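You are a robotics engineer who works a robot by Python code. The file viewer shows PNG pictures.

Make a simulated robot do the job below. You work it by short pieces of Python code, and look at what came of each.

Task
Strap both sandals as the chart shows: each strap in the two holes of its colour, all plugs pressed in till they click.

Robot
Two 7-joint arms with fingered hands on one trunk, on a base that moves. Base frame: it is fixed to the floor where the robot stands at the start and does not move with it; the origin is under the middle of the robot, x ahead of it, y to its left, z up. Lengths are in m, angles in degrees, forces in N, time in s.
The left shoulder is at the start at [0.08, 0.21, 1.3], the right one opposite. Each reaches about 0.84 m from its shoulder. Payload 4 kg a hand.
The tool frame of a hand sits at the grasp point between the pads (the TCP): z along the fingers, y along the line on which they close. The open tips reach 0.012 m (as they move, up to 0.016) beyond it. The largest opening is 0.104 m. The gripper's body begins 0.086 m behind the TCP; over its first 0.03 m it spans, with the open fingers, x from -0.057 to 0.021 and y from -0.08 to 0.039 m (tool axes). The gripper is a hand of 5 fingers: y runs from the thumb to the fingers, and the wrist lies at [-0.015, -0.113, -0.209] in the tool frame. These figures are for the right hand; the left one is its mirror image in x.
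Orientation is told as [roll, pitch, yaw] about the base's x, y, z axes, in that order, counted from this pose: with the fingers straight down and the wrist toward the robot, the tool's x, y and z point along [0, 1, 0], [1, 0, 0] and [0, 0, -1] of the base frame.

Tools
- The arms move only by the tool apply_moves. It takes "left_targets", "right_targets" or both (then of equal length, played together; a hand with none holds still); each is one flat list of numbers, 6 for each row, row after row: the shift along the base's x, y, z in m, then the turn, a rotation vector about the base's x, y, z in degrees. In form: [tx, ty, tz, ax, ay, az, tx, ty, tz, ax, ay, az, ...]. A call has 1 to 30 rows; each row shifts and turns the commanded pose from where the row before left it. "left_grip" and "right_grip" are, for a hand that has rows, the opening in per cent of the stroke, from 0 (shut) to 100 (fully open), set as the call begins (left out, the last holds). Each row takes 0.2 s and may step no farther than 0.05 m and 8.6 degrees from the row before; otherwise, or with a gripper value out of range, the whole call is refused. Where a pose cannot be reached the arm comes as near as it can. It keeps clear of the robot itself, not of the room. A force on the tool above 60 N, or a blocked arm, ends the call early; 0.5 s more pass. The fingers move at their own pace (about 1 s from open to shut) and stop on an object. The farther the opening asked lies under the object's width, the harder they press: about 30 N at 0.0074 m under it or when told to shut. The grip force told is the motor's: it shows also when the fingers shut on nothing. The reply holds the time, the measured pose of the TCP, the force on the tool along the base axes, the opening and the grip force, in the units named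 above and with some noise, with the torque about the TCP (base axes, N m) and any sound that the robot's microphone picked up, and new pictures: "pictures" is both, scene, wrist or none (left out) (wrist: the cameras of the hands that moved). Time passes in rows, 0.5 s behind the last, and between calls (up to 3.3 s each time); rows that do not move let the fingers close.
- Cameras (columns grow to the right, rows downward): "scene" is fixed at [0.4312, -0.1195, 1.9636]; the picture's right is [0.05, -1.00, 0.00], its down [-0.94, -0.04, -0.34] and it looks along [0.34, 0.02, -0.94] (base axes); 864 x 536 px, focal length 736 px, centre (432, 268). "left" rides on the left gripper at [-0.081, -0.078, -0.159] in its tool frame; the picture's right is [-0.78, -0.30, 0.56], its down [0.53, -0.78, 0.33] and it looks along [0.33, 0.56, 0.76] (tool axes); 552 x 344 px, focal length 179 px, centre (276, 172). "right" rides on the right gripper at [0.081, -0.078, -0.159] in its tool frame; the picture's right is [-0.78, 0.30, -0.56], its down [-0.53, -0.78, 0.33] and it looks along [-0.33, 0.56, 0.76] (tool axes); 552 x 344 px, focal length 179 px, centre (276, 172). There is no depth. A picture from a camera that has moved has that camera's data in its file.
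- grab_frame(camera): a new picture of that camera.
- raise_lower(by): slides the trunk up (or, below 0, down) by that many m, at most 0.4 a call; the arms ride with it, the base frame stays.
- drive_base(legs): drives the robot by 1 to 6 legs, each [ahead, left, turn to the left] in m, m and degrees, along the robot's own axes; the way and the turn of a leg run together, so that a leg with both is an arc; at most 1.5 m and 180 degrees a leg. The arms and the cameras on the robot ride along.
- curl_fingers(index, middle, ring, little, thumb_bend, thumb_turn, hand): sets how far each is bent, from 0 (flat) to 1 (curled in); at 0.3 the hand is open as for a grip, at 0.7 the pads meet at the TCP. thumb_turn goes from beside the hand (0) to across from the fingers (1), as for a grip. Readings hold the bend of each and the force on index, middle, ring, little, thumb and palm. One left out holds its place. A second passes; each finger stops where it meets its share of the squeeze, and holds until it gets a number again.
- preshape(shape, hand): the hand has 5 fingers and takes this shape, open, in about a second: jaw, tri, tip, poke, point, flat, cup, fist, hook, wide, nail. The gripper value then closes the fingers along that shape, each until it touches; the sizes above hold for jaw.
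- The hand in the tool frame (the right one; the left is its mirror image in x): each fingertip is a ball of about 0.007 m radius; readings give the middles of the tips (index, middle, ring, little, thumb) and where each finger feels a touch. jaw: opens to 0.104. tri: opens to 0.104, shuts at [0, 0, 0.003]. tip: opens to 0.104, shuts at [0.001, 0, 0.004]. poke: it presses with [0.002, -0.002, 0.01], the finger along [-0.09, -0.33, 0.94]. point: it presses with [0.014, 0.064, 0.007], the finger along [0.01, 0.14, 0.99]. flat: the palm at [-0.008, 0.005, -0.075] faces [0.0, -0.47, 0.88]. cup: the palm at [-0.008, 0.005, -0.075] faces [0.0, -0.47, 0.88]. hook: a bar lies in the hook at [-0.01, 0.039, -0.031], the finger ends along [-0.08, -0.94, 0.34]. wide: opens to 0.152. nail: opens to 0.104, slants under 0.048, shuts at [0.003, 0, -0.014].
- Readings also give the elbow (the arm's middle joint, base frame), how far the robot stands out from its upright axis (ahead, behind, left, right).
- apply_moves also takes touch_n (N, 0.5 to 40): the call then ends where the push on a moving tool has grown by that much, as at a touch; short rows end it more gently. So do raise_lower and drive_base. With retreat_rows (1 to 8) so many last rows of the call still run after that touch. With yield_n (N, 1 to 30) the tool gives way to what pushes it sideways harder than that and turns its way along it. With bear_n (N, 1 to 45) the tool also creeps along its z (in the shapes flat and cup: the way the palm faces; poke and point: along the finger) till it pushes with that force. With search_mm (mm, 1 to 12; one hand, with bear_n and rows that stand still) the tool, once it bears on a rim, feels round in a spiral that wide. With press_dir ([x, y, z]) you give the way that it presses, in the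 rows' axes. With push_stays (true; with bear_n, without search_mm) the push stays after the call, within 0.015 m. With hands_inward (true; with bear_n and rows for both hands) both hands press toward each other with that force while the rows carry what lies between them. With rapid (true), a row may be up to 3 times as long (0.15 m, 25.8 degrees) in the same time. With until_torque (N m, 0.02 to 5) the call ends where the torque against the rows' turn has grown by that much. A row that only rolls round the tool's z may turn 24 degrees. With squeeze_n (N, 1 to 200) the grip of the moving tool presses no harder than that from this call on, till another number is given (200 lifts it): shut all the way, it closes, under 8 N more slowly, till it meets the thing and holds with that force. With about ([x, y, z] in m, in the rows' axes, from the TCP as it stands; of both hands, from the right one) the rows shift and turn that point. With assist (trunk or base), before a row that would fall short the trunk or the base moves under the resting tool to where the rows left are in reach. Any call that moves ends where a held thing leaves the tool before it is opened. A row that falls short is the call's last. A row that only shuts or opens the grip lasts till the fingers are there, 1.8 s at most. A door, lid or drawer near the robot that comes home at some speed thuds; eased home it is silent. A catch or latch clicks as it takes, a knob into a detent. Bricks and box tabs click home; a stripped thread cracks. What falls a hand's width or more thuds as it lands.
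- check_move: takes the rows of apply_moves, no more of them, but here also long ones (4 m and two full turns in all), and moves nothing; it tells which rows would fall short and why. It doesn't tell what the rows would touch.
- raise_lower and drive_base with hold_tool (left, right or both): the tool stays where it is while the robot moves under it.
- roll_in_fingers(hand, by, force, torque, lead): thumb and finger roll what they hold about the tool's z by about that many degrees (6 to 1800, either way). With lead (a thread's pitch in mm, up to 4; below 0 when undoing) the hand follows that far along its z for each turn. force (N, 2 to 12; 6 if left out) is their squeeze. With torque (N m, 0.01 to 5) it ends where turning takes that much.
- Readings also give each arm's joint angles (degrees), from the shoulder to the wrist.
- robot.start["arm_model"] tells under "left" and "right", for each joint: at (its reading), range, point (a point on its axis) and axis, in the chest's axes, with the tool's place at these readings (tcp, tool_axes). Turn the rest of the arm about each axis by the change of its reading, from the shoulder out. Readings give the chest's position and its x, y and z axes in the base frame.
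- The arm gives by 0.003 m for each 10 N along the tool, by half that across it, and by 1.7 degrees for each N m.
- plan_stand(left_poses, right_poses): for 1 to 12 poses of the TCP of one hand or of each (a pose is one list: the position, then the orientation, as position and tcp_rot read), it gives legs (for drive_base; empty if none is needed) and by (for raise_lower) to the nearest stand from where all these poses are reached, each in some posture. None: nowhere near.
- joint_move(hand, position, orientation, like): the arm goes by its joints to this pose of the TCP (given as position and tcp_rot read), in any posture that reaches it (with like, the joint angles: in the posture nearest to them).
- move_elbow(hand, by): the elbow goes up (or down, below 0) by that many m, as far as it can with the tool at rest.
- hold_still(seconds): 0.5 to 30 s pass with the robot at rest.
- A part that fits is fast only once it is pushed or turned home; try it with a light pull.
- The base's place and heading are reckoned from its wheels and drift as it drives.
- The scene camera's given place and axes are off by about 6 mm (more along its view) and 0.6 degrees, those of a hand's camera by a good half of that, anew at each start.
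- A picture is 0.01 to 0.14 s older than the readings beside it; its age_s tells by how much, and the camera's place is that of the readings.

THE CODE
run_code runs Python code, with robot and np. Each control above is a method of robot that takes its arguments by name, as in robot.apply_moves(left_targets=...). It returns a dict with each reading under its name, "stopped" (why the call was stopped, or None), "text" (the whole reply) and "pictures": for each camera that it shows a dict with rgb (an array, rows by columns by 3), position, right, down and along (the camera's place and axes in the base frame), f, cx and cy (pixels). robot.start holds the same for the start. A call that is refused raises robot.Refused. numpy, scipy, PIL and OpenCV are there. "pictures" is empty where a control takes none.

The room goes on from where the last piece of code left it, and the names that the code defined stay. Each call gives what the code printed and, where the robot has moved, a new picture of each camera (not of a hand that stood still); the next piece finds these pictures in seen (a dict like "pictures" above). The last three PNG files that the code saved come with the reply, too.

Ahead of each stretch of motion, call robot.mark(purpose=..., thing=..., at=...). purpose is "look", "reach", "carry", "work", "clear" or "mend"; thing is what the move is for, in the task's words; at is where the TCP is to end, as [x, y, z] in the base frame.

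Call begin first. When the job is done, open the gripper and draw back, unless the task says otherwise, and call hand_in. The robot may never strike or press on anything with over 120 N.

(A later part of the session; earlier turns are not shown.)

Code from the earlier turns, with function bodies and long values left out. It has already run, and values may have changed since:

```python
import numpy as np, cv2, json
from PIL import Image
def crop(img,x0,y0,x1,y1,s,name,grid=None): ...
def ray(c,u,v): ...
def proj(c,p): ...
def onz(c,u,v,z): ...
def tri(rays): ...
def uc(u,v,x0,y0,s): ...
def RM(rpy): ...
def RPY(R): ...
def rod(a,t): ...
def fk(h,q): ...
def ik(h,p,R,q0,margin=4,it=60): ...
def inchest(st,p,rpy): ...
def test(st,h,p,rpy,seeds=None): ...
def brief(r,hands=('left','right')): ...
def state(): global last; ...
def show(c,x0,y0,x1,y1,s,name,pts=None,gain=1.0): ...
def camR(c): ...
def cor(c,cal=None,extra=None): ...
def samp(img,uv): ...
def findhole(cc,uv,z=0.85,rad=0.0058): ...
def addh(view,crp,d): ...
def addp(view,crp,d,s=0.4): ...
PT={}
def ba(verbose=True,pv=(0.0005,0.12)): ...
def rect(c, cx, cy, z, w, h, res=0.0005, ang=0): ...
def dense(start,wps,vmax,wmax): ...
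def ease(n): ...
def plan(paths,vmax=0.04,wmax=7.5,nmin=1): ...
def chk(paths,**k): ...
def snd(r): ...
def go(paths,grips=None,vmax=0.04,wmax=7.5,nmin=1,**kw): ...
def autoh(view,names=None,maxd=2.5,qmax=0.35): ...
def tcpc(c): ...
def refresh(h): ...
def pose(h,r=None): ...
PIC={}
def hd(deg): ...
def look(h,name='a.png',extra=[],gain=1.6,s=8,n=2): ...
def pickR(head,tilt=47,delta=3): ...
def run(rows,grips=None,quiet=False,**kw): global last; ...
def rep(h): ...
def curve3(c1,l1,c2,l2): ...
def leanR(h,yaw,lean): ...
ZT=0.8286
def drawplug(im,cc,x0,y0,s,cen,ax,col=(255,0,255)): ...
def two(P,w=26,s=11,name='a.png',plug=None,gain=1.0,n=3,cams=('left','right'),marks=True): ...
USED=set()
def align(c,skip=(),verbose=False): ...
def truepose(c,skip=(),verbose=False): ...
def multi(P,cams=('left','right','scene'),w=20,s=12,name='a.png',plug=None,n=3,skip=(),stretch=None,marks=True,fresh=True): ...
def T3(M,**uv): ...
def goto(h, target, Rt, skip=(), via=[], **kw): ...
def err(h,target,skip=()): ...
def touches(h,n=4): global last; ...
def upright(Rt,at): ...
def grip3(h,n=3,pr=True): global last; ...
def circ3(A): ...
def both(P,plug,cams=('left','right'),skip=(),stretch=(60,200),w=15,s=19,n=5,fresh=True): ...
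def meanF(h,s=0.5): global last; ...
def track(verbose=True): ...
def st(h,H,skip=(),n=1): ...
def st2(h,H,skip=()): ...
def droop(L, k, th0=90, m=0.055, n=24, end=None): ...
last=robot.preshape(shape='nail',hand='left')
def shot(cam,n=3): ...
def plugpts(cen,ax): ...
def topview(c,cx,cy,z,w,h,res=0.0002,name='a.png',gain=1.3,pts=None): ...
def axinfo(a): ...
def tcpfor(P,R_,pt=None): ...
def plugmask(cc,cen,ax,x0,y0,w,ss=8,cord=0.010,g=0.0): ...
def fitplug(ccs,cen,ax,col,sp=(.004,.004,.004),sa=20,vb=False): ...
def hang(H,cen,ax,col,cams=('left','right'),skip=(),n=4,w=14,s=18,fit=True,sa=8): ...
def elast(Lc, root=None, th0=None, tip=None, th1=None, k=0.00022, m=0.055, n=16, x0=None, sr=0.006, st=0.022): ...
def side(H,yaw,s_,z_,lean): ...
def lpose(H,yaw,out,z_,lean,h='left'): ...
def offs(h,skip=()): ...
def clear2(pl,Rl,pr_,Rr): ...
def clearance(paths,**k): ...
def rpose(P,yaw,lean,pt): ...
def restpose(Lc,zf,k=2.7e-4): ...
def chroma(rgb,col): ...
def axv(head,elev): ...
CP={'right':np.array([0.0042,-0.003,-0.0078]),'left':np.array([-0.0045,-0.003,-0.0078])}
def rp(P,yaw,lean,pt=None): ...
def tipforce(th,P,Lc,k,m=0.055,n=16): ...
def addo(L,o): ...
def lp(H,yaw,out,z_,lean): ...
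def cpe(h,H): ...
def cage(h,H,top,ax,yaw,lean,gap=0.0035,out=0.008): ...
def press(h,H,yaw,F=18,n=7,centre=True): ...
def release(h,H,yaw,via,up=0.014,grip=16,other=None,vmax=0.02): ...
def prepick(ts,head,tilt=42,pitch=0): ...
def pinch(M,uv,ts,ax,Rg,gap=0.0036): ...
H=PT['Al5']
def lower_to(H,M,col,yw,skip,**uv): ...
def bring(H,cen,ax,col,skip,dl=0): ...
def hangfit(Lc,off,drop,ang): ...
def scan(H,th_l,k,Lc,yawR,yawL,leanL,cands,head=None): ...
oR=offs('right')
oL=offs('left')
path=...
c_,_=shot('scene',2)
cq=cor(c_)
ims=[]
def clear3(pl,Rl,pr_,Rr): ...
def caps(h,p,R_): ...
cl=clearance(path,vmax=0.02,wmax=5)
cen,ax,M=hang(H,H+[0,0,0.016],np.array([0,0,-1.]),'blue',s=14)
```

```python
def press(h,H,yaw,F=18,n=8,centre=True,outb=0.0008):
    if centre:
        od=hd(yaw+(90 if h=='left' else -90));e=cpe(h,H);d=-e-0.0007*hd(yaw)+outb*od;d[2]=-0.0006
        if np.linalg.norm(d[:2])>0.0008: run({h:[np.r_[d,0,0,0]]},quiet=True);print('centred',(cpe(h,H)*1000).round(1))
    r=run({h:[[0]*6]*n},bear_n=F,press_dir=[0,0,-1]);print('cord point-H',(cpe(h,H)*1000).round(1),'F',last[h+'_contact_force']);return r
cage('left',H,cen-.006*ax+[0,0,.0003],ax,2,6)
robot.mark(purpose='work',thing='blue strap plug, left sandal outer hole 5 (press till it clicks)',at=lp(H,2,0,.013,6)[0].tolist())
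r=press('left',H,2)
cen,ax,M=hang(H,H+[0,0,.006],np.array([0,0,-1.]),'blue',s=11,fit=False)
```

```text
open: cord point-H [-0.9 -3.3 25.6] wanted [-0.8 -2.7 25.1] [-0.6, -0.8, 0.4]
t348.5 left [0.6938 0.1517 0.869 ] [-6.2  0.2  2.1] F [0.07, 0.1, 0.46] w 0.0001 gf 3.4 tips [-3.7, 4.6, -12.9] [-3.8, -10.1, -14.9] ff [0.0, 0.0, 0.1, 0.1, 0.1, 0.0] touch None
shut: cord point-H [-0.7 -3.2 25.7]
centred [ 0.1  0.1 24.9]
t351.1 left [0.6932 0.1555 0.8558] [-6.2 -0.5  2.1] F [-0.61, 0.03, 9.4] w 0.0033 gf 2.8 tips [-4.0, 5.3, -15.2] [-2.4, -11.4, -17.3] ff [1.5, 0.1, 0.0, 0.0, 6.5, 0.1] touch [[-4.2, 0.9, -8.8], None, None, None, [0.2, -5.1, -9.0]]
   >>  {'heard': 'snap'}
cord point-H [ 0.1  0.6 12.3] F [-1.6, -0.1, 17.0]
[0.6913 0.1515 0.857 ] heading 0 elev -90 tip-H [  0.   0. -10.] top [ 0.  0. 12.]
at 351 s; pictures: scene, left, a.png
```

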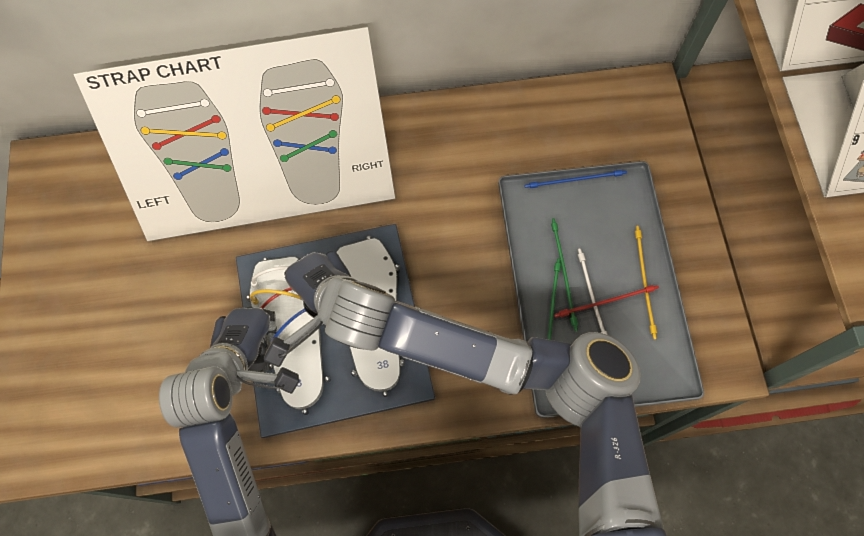

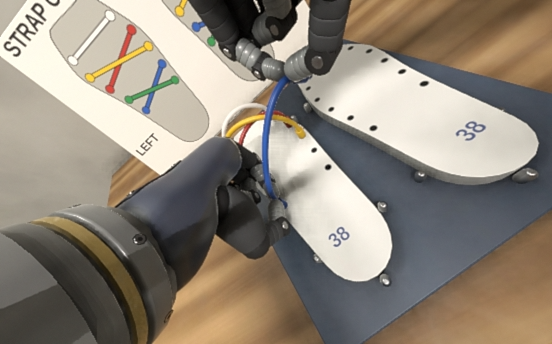

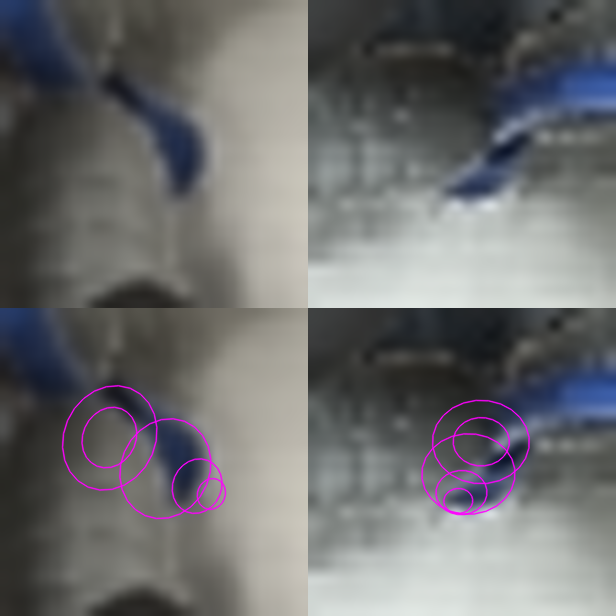

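```python
SB=lp(PT['Al4'],20,0.12,0.033,32)
pl=release('left',H,2,[SB],up=0.016)
robot.mark(purpose='clear',thing='blue strap plug',at=SB[0].tolist())
print(clearance({'left':pl}))
r=go({'left':pl},grips={'left':16},vmax=0.025)
track();H=PT['Al5'];H2=PT['Ar4']
oR=offs('right');u=hd(90)
path={'right':addo([rp(H2+[0,-.004,.08],12,20),rp(H2+0.004*u+[0,0,.055],0,32),rp(H2+0.008*u+[0,0,.032],-2,35)],oR)}
chk(path)
robot.mark(purpose='carry',thing='blue strap second plug to left sandal inner hole 4',at=path['right'][-1][0].tolist())
r=go(path,vmax=0.014,wmax=6.5)
pt,Rt=truepose(PIC['right'],('Ar4',));nl=pt+Rt@CP['right'];print('nail-H',((nl-H2)*1000).round(1))
ax=axv(-92,-72)
M=both(nl+.012*ax,(nl+.009*ax,ax),cams=('left','right','scene'),stretch=None,w=18,s=11,n=6,skip=('Ar4',))
```

```text
pull: cord point-H [-0.5  0.4 17.5] F [-1.4, 0.1, -2.1]
[0.035 0.025 0.038 0.067 0.1   0.132 0.146]
t353.7 left [0.6765 0.2754 0.8757] [-32.3  -0.2  19.7] F [0.0, -0.1, 0.1] w 0.0162 gf 0.0 tips [-2.3, 15.9, -13.1] [-3.0, -16.6, -14.8] ff [0.0, 0.1, 0.0, 0.1, 0.0, 0.0] touch None
A 2 holes; shift [-0.1  2. ] turn -0.2; B 2 holes; shift [0.  0.2] turn -0.19; 
right 8 rows; model err 0.0 q end [  2.  45. -66.  83.   8. -65.  94.] elbow [ 0.56 -0.31  0.96]
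every row is in reach
right fingertips at the last pose, as now bent (base frame): [[0.744, 0.103, 0.885], [0.734, 0.07, 0.912], [0.731, 0.052, 0.909], [0.73, 0.039, 0.907], [0.729, 0.102, 0.887]]
t356.2 right [0.7403 0.1076 0.8757] [34.7  0.2 -1.7] F [0.9, -0.5, 0.7] w 0.0 gf 3.1 tips [4.0, 4.7, -12.0] [2.5, -10.8, -13.7] ff [0.0, 0.0, 0.0, 0.0, 0.5, 0.1] touch [None, None, None, None, [-1.1, -4.0, -6.4]]
nail-H [ 0.9 10.8 33.5]
at 356 s; pictures: scene, right, left, a.png
```

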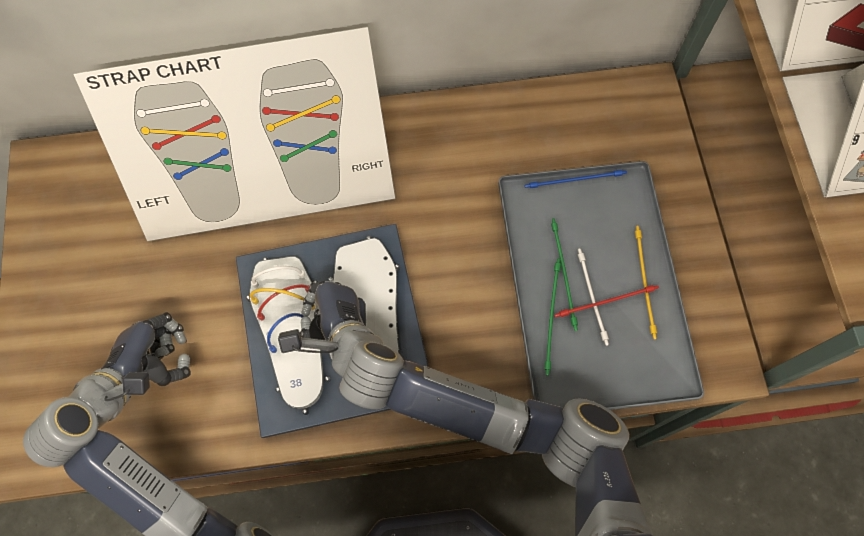

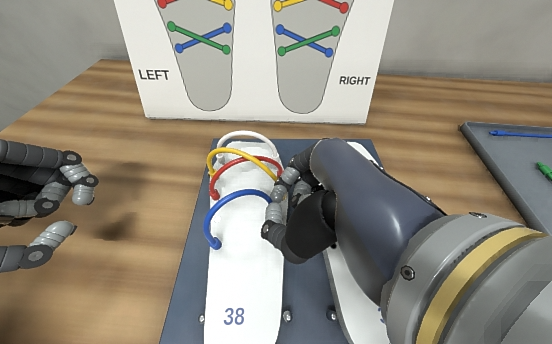

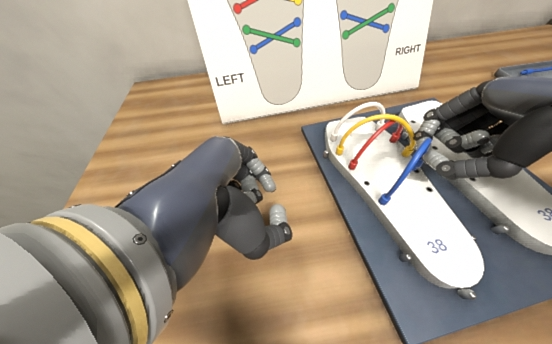

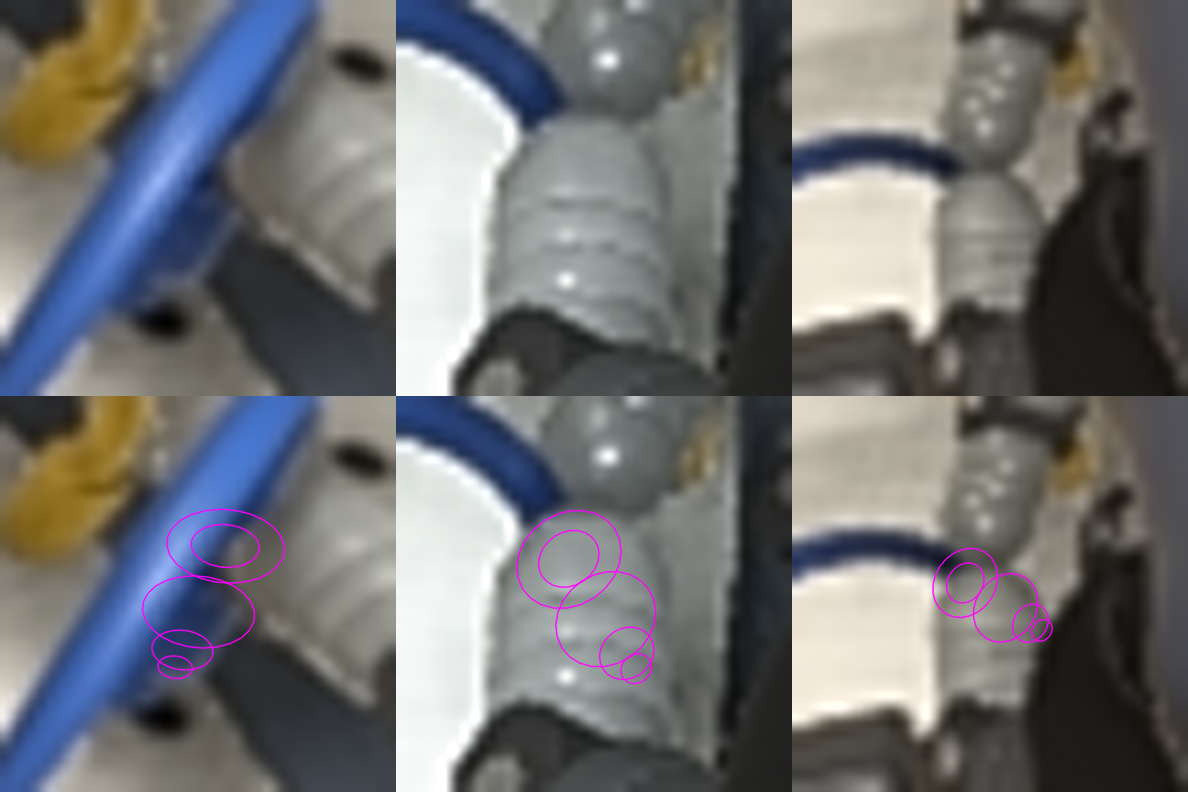

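```python
M=multi(nl+.016*ax,cams=('left',),w=11,s=30,n=10,skip=('Ar4',),marks=False,stretch=(0,170))
cc=M['left'];x0,y0,s=cc['crop'];f=lambda P:((proj(cc,P)-[x0,y0])*s).round()
print('hole',f(H2),'nail',f(nl))
for a in(100,90,80,70):
    a_=axv(-92,-a);print(a,'top',f(nl+.003*a_),'bottom',f(nl+.015*a_),'tip c',f(nl+.0225*a_))
print('+3mm x',f(nl+[.003,0,-.02])-f(nl+[0,0,-.02]),'+3mm y',f(nl+[0,.003,-.02])-f(nl+[0,0,-.02]),'-3mm z',f(nl+[0,0,-.023])-f(nl+[0,0,-.02]))
```

```text
hole [251. 599.] nail [453.  91.]
100 top [393. 140.] bottom [165. 322.] tip c [ 33. 428.]
90 top [406. 141.] bottom [229. 326.] tip c [127. 434.]
80 top [421. 140.] bottom [300. 324.] tip c [229. 432.]
70 top [437. 138.] bottom [375. 316.] tip c [339. 419.]
+3mm x [-28. -57.] +3mm y [-75.   1.] -3mm z [-40.  42.]
at 356 s; pictures: a.png
```

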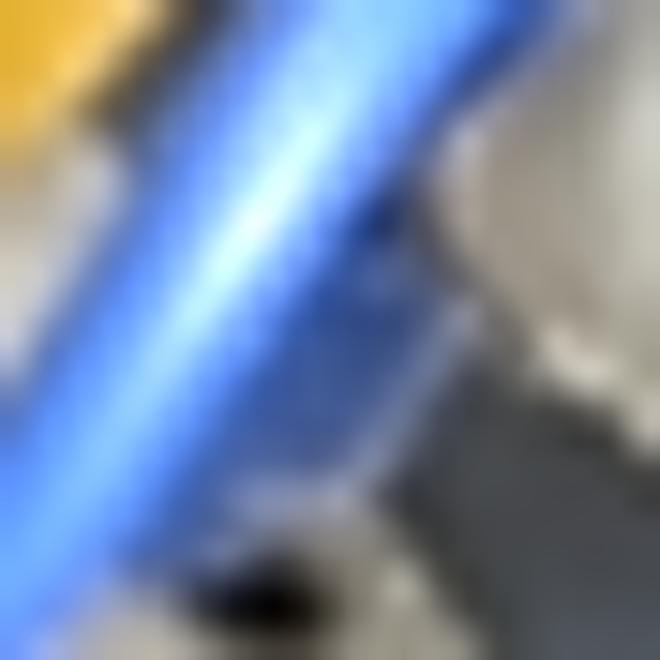

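```python
M=multi(nl+[0,0,-.008],cams=('left','right','scene'),w=22,s=9,n=6,skip=('Ar4',),marks=False,stretch=(0,230))
for h in('left','right'):align(PIC[h],('Ar4',),True)
pt,Rt=truepose(PIC['right'],('Ar4',));ft=np.array(last['right_fingertips']);im=np.array(Image.open('a.png'))
for h,cc in M.items():
    x0,y0,s=cc['crop']
    for P,r_ in[(pt+Rt@ft[0],.007),(pt+Rt@ft[4],.007),(pt+Rt@CP['right'],.0005),(H2,.003)]:
        q=(proj(cc,P)-[x0,y0])*s+[cc['off'],0];cv2.circle(im,tuple(int(t) for t in q),max(2,int(r_*cc['f']/((P-cc['position'])@cc['along'])*s)),(0,255,255),1)
Image.fromarray(im).save('a.png')
```

```text
left 3 holes [-0.1  2.1  0.1 -0.3 -0.3  0.2] rms 0.04
at 356 s; pictures: a.png
```

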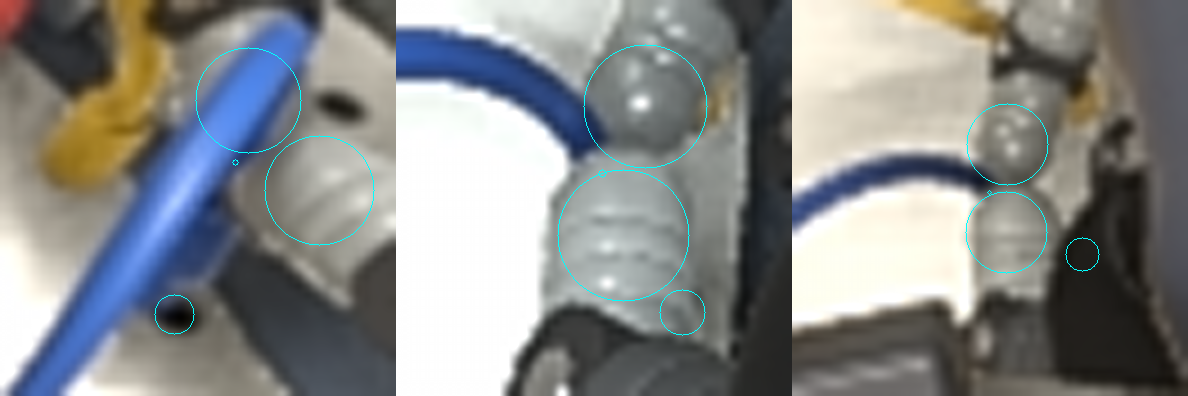

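```python
r=run({'right':[[0,-0.0045,0.0,0,0,0]]+[[0,0,-0.0015,0,0,0]]*7},touch_n=1.5)
pt,Rt=truepose(PIC['right'],('Ar4',));nl=pt+Rt@CP['right'];print('nail-H',((nl-H2)*1000).round(1))
M=multi(H2+[0,0.002,.010],cams=('left','right','scene'),w=13,s=15,n=10,skip=('Ar4',),marks=False,stretch=(0,190))
cc=M['left'];x0,y0,s=cc['crop'];f=lambda P:((proj(cc,P)-[x0,y0])*s).round()
print('hole',f(H2),'sphere c',f(H2+[0,0,.0026]),'bottom',f(H2+[0,0,.01]),'top',f(H2+[0,0,.022]),'nail',f(nl))
```

```text
t358.1 right [0.7399 0.1017 0.8706] [34.6  0.2 -1.7] F [-0.1, -0.9, 0.0] w 0.0 gf 2.8 tips [4.0, 4.7, -12.0] [2.5, -10.8, -13.7] ff [0.0, 0.1, 0.1, 0.0, 0.5, 0.0] touch [None, None, None, None, [-0.7, -4.5, -6.1]]
   >> stopped in row 6 (right hand): the force on the tool changed by as much as was asked; the commanded pose now l {}
nail-H [ 0.6  4.9 28.4]
hole [158. 269.] sphere c [175. 252.] bottom [227. 202.] top [317. 114.] nail [300.  58.]
at 358 s; pictures: scene, right, a.png
```

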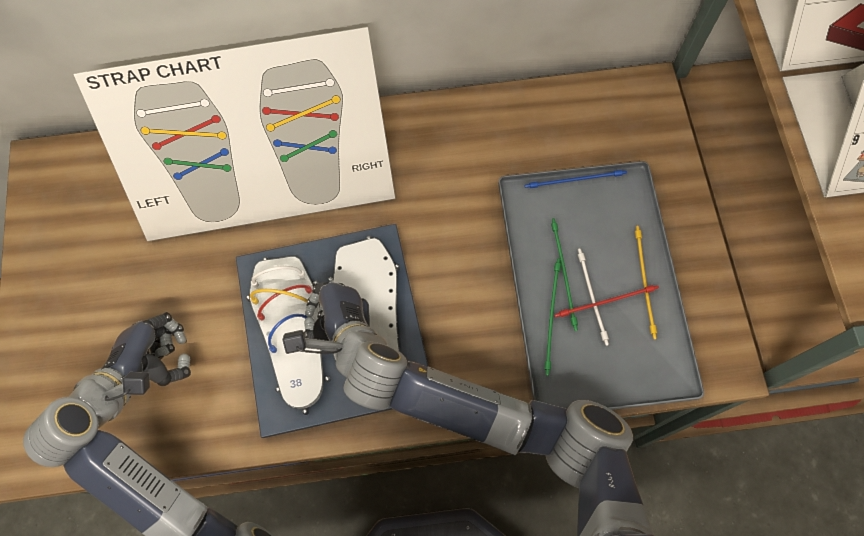

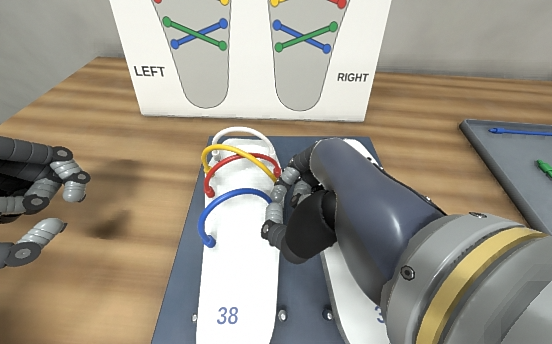

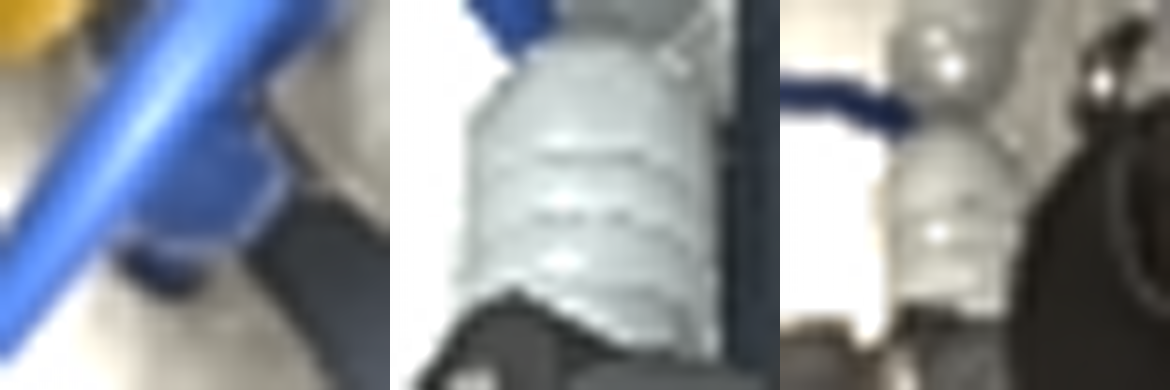

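```python
oR=offs('right',('Ar4',));print(oR)
robot.mark(purpose='work',thing='blue strap plug, left sandal inner hole 4 (stand it up and press)',at=rp(H2+[0,0,.013],-8,8)[0].tolist())
r=go({'right':addo([rp(H2+[.0006,.001,.0272],-2,33),rp(H2+[.0006,-.0018,.0268],-4,24),rp(H2+[.0003,-.002,.0262],-8,8)],oR)},vmax=0.003,wmax=5.5)
print('cord point-H',(cpe('right',H2)*1000).round(1))
ax=np.array([0,0,-1.])
M=both(H2+[0,0,.014],(H2+[0,0,.015],ax),cams=('left','right'),stretch=(0,220),w=14,s=15,n=6,skip=('Ar4',))
```

```text
[0. 0. 0.]
t360.1 right [0.7388 0.0909 0.8701] [ 8.2 -0.3 -8. ] F [0.8, 0.5, 3.3] w 0.0 gf 3.6 tips [4.0, 4.7, -12.0] [3.4, -8.9, -15.2] ff [0.1, 0.1, 0.0, 0.0, 0.0, 0.0] touch None
cord point-H [ 0.8 -1.7 27.4]
at 360 s; pictures: scene, right, a.png
```

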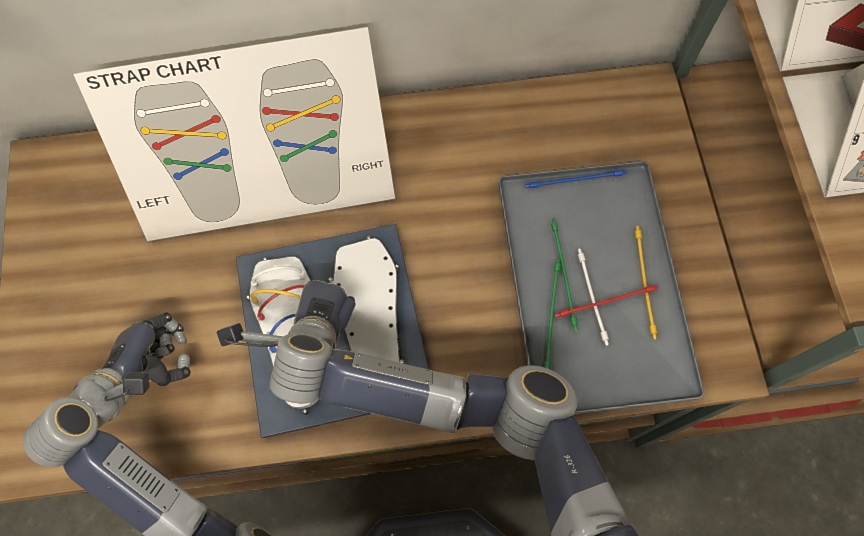

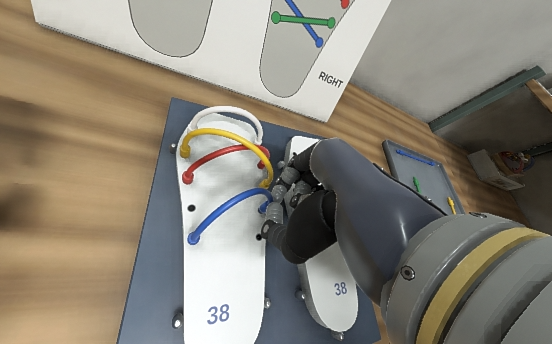

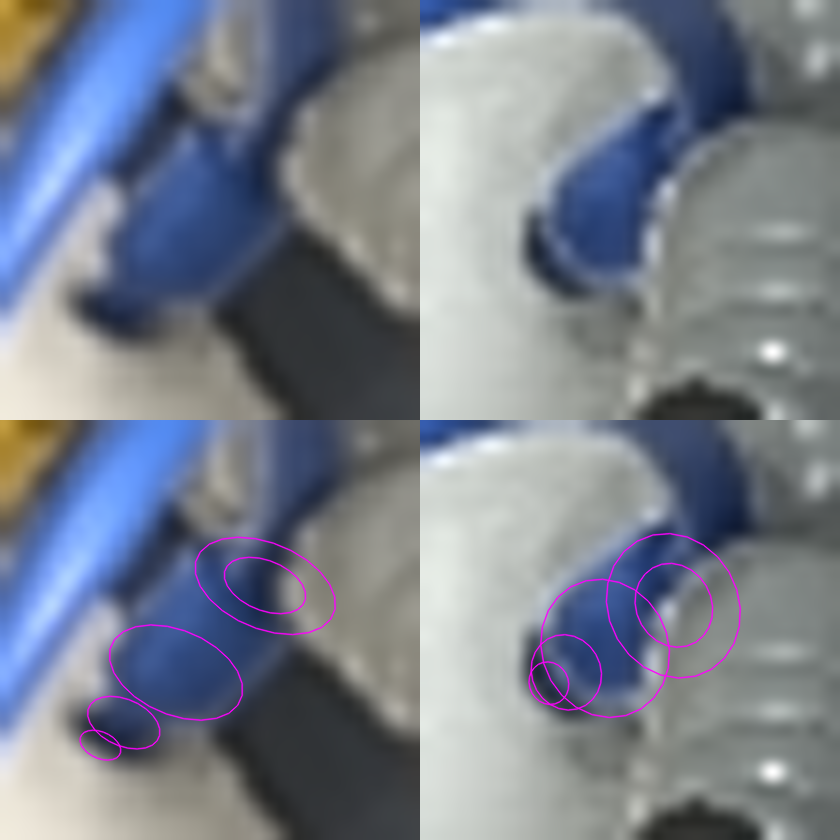

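```python
USED.add('Ar4')
r=run({'right':[[-0.0016,-0.0008,-0.0005,0,0,0]]},quiet=True);print((cpe('right',H2)*1000).round(1))
r=press('right',H2,-8,centre=False,n=8)
M=both(H2+[0,0,.008],(H2+[0,0,.006],ax),cams=('left','right'),stretch=(0,220),w=14,s=12,n=4)
```

```text
[-1.8 -2.8 25.8]
t362.4 right [0.7387 0.0924 0.857 ] [ 8.6 -0.6 -8. ] F [0.27, 0.53, 10.26] w 0.0005 gf 3.6 tips [4.6, 3.6, -14.1] [2.8, -9.3, -15.7] ff [2.2, 0.0, 0.1, 0.0, 0.0, 0.1] touch [[4.5, 1.0, -8.8], None, None, None, None]
   >>  {'heard': 'snap'}
cord point-H [-0.2 -0.2 14.4] F [0.0, 0.1, 16.2]
at 362 s; pictures: scene, right, a.png
```

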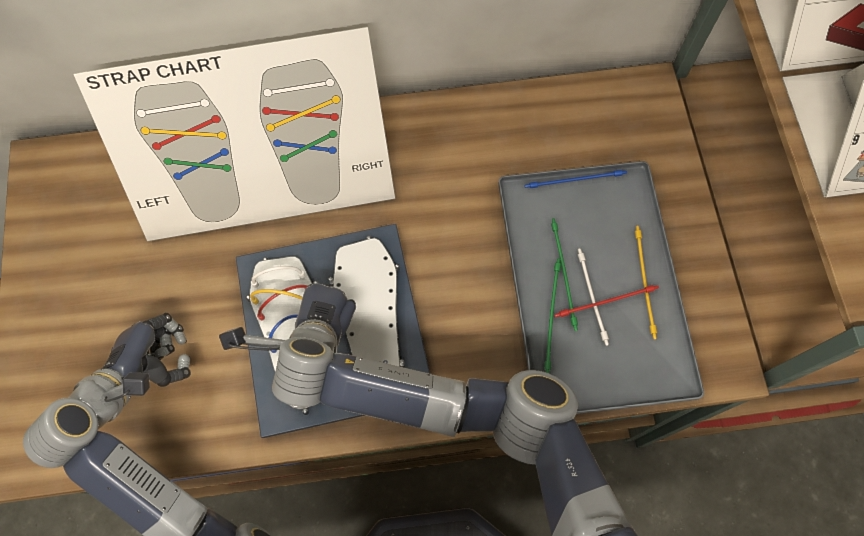

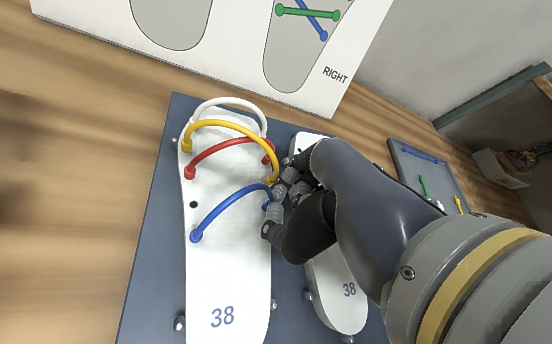

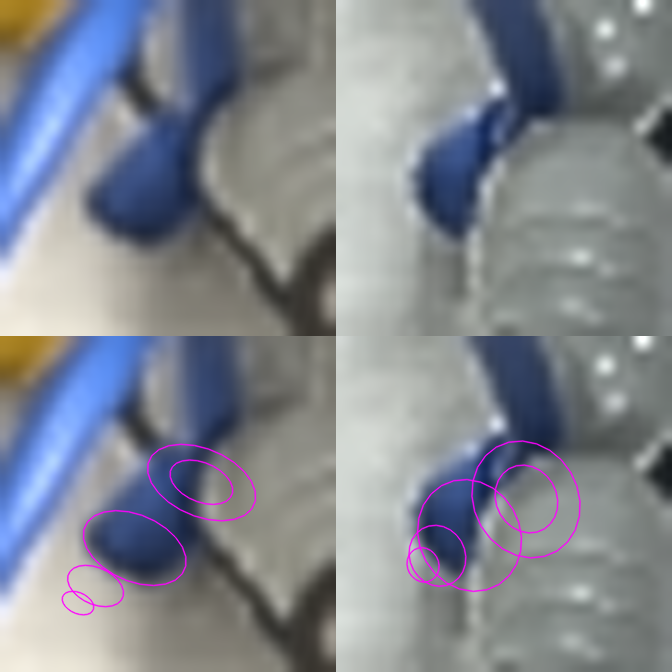

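```python
c,_=shot('scene',8);cs=cor(c)
TV=topview(c,0.83,-0.34,ZT+.001,0.26,0.28,res=0.00025,gain=1.35)
```

```text
at 362 s; pictures: a.png
```

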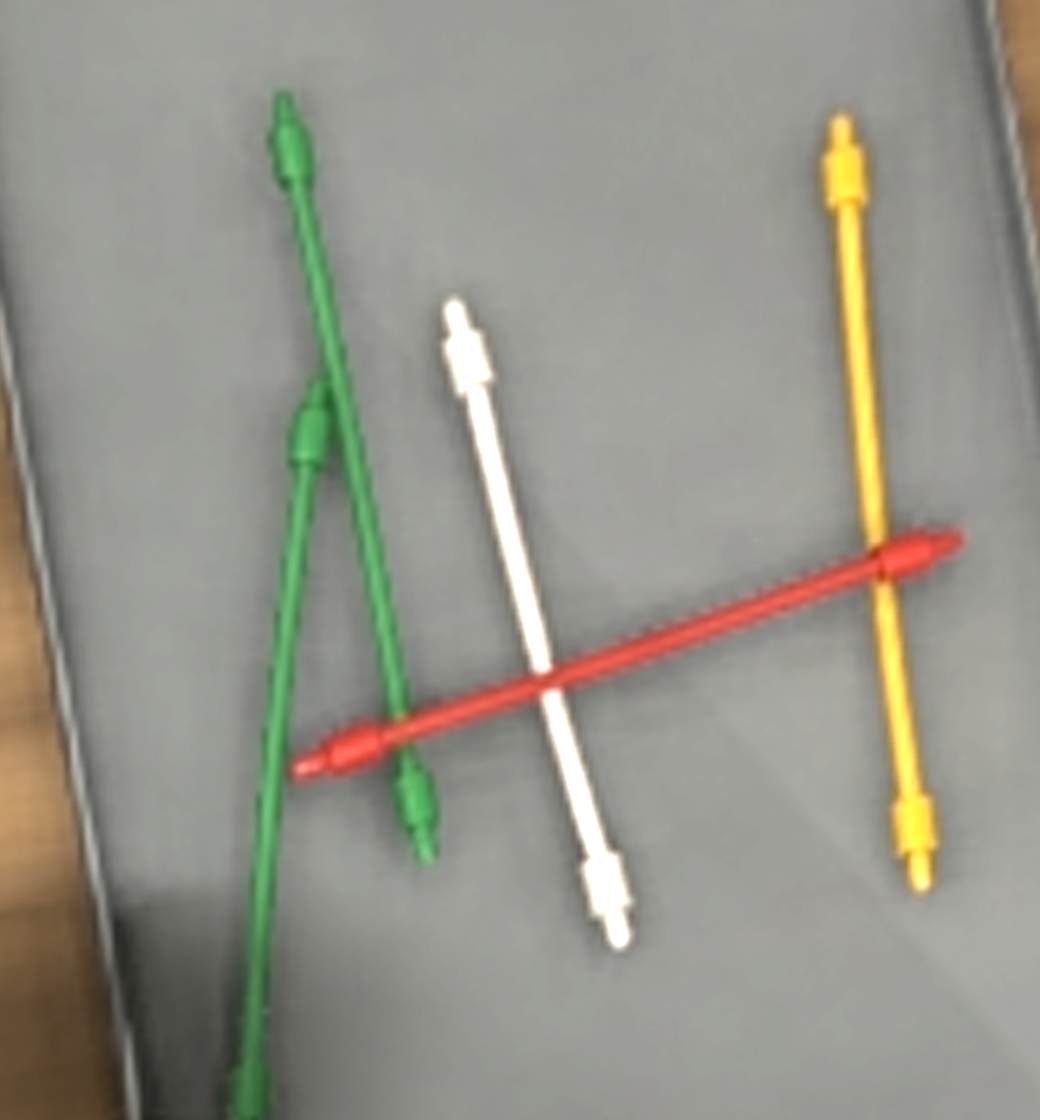

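```python
ts=onz(cs,*proj(cs,TV(880,562)),0.8345);print(ts)
pl=release('right',H2,-8,[],up=0.016)
pg,Rg,ax=prepick(ts,-75,40,-3)
path={'right':pl+[(np.array([.75,-.08,.93]),RM([-8,0,0])),(pg+[-0.02,0.04,0.06],RM([-35,0,13])),(pg+[0,0,0.03],Rg),(pg+[0,0,0.016],Rg)]}
chk(path)
robot.mark(purpose='reach',thing='second red strap in the tray (cord behind the right plug)',at=pg.tolist())
r=go(path,grips={'right':13},vmax=0.04)
cen=ts+.006*ax
M=both(cen,(cen,ax),cams=('right',),stretch=(0,200),w=22,s=12)
track()
```

```text
[ 0.8278 -0.4286  0.8345]
pull: cord point-H [-1.7 -3.5 20.2] F [0.8, -0.2, -1.5]
right 16 rows; model err 0.0001 q end [  65.   68. -103.   94.   16.  -69.   29.] elbow [ 0.5  -0.56  1.07]
every row is in reach
right fingertips at the last pose, as now bent (base frame): [[0.832, -0.419, 0.854], [0.822, -0.404, 0.894], [0.823, -0.412, 0.911], [0.824, -0.418, 0.923], [0.82, -0.422, 0.858]]
t367.6 right [ 0.8323 -0.4289  0.8468] [-39.6   3.1  14.8] F [-0.1, 0.3, 0.4] w 0.0137 gf 0.0 tips [1.8, 14.1, -14.3] [2.7, -15.8, -16.0] ff [0.1, 0.0, 0.0, 0.0, 0.1, 0.1] touch None
A not seen
B 10 holes; shift [-0.  0.] turn -0.01;
at 368 s; pictures: scene, right, a.png
```

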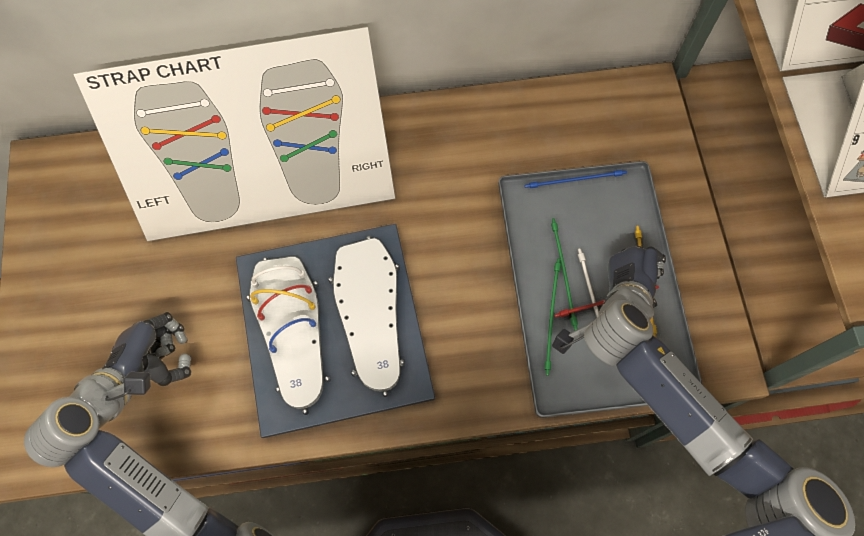

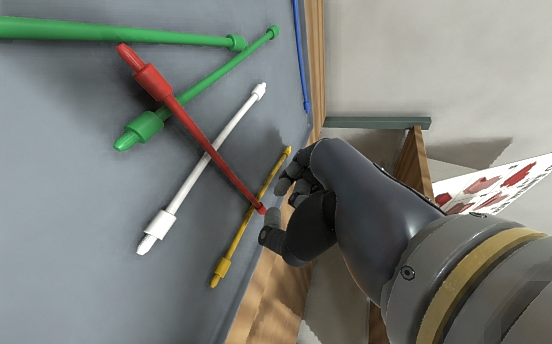

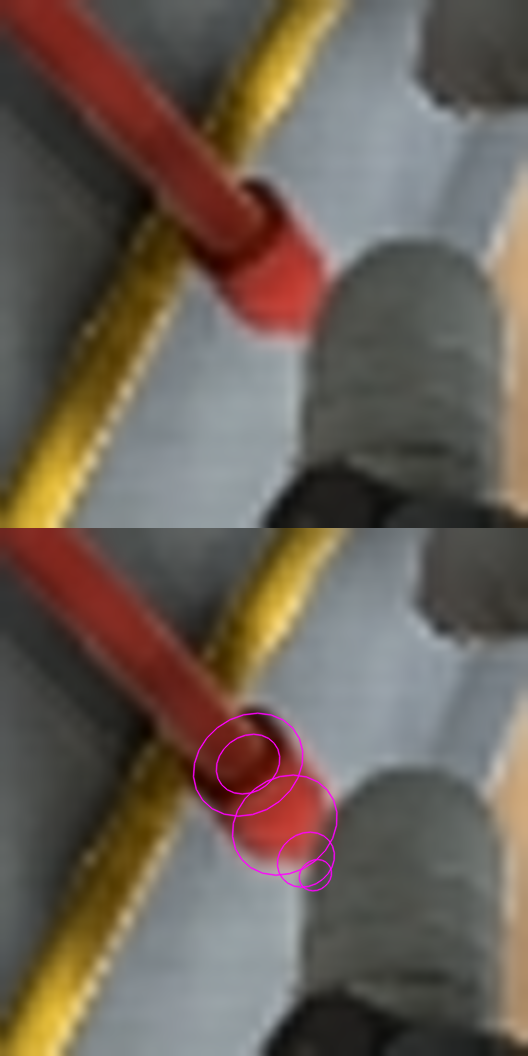

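```python
top,tg,e=pinch(M,(240,228),ts,ax,Rg,gap=0.003)
cen=top+.006*ax
M=both(cen,(cen,ax),cams=('right',),stretch=(0,200),w=22,s=10)
```

```text
top [ 0.8284 -0.4289  0.8333] [0.0002, 0.0002]
pinch-target [-0.3 -1.8  1.4] along 1.6 [0.1, -0.5, 0.3] [0.0, 0.0, 0.1, 0.1, 0.0, 0.1]
at 369 s; pictures: scene, right, a.png
```

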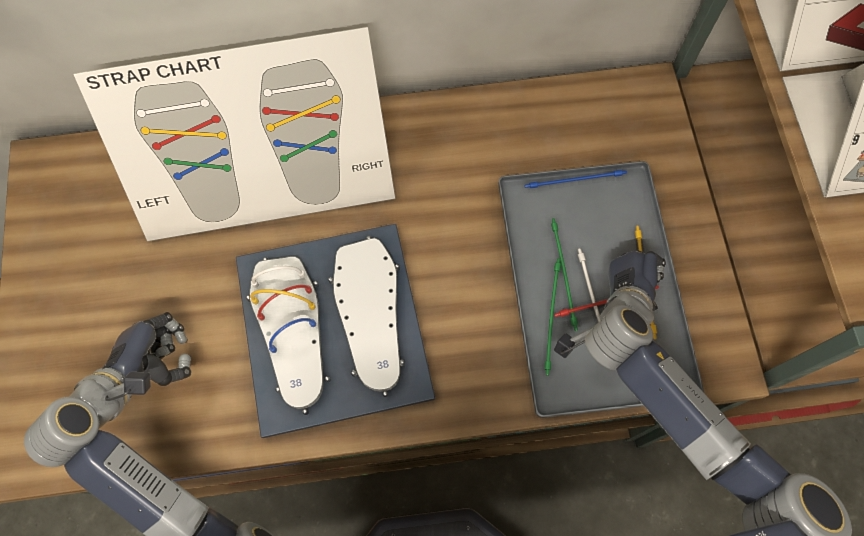

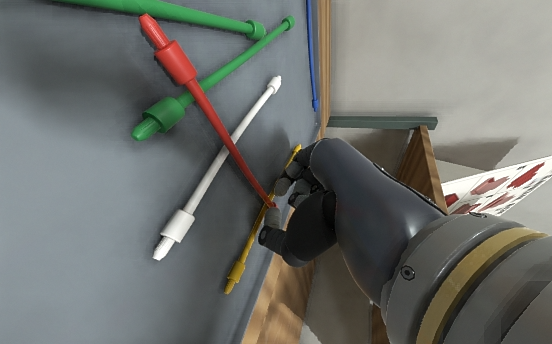

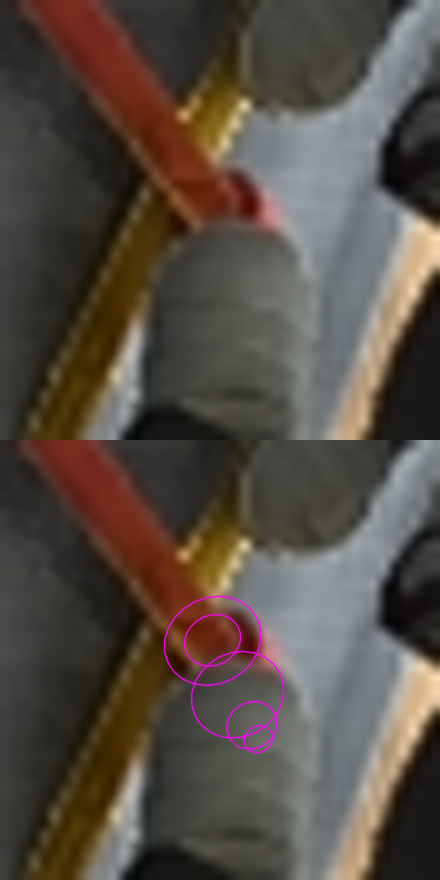

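```python
r=run({'right':[[0,0,-0.0008,0,0,0]]+[[0]*6]*2},grips={'right':0},squeeze_n=3.5)
H=PT['Bl2'];H2=PT['Br3'];print(np.linalg.norm(H-H2),np.degrees(np.arctan2(*(H-H2)[[1,0]])))
robot.mark(purpose='carry',thing='red strap (lower plug over right sandal inner hole 2)',at=(H-0.075*hd(108)+[0,0,.15]).tolist())
r=run({'right':[[0,0.001,0.006,0,0,0],[0,0.002,0.009,0,0,0],[-0.001,0.004,0.012,0,0,0],[-0.001,0.005,0.012,0,0,0]]})
yw=20
pathR=[rp([.818,-.39,.93],15,-40),rp([.81,-.355,.985],16,-38),rp([.81,-.28,1.02],18,-34),rp([.82,-.10,1.025],20,-25),rp(H-0.078*hd(86+yw)+[0,0,.145],yw,-22)]
SB=lp(H,30,0.115,0.088,30)
pL,RL_=pose('left')
path={'right':pathR,'left':[(pL+[0.02,-0.02,0.045],RL_),SB]}
chk(path,vmax=.032);cl=clearance(path,vmax=.032);c2=clear2(*SB,*rp(H-0.07*hd(86+yw)+[0,0,.11],yw,-22));print(cl.min(),c2)
```

```text
t370.6 right [ 0.8322 -0.4347  0.831 ] [-40.2   2.7  15.2] F [-0.13, -0.03, -0.06] w 0.0002 gf 2.5 tips [3.7, 4.9, -13.5] [2.1, -9.3, -13.9] ff [0.2, 0.1, 0.0, 0.0, 0.8, 0.0] touch [None, None, None, None, [-1.7, -2.8, -5.9]]
0.0838873981872751 86.51030455796216
t372.4 right [ 0.8291 -0.4232  0.8689] [-40.1   2.7  15.2] F [-0.5, -0.1, -0.2] w 0.0002 gf 2.8 tips [5.2, 3.9, -12.7] [3.0, -8.7, -15.5] ff [0.0, 0.0, 0.0, 0.0, 0.3, 0.1] touch None
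right 17 rows; model err 0.0 q end [  1.  89. -86.  68.  46. -88.  49.] elbow [ 0.65 -0.29  1.17]
left 17 rows; model err 0.0 q end [ 39.  30. -37. 104.  26. -81.  39.] elbow [0.36 0.21 0.91]
every row is in reach
left fingertips at the last pose, as now bent (base frame): [[0.762, 0.174, 0.944], [0.732, 0.189, 0.968], [0.719, 0.202, 0.967], [0.712, 0.213, 0.967], [0.733, 0.159, 0.946]]
right fingertips at the last pose, as now bent (base frame): [[0.83, -0.007, 1.0], [0.822, -0.007, 1.042], [0.824, -0.02, 1.055], [0.826, -0.028, 1.066], [0.818, -0.013, 1.003]]
0.013 0.019473103717363886
at 373 s; pictures: scene, right
```

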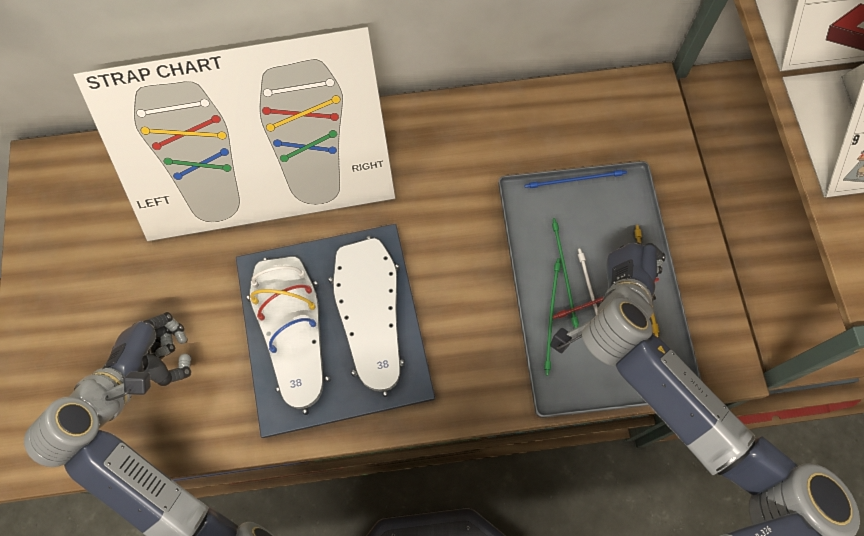

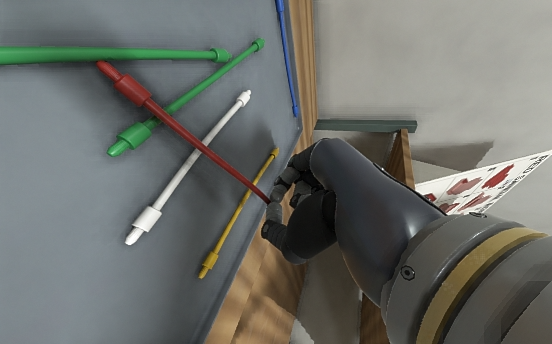

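```python
pathR[-1]=rp(H-0.075*hd(86+yw)+[0,0,.158],yw,-22)
SB=lp(H,28,0.13,0.088,30)
path={'right':pathR,'left':[(pL+[0.02,-0.02,0.045],RL_),SB]}
cl=clearance(path,vmax=.032);c2=clear2(*SB,*rp(H-0.066*hd(86+yw)+[0,0,.125],yw,-22));print(cl.min(),c2)
r=go(path,vmax=.032)
M=multi(H+[0,0,0.04],cams=('left','right'),w=40,s=6,n=3,marks=False)
```

```text
0.028 0.023119552047394427
t377.2 right [ 0.8294 -0.0161  1.003 ] [-21.9  -0.   19.7] F [-0.1, -1.0, 0.0] w 0.0002 gf 3.2 tips [5.2, 3.9, -12.7] [3.0, -8.7, -15.5] ff [0.0, 0.0, 0.0, 0.1, 0.6, 0.0] touch [None, None, None, None, [-1.2, -3.4, -7.3]]
t377.2 left [0.7484 0.1787 0.9302] [-30.1  -0.1  28.1] F [0.4, 0.5, -0.8] w 0.0162 gf 0.2 tips [-2.3, 15.9, -13.1] [-3.0, -16.6, -14.8] ff [0.0, 0.0, 0.0, 0.1, 0.0, 0.0] touch None
at 378 s; pictures: scene, right, left, a.png
```

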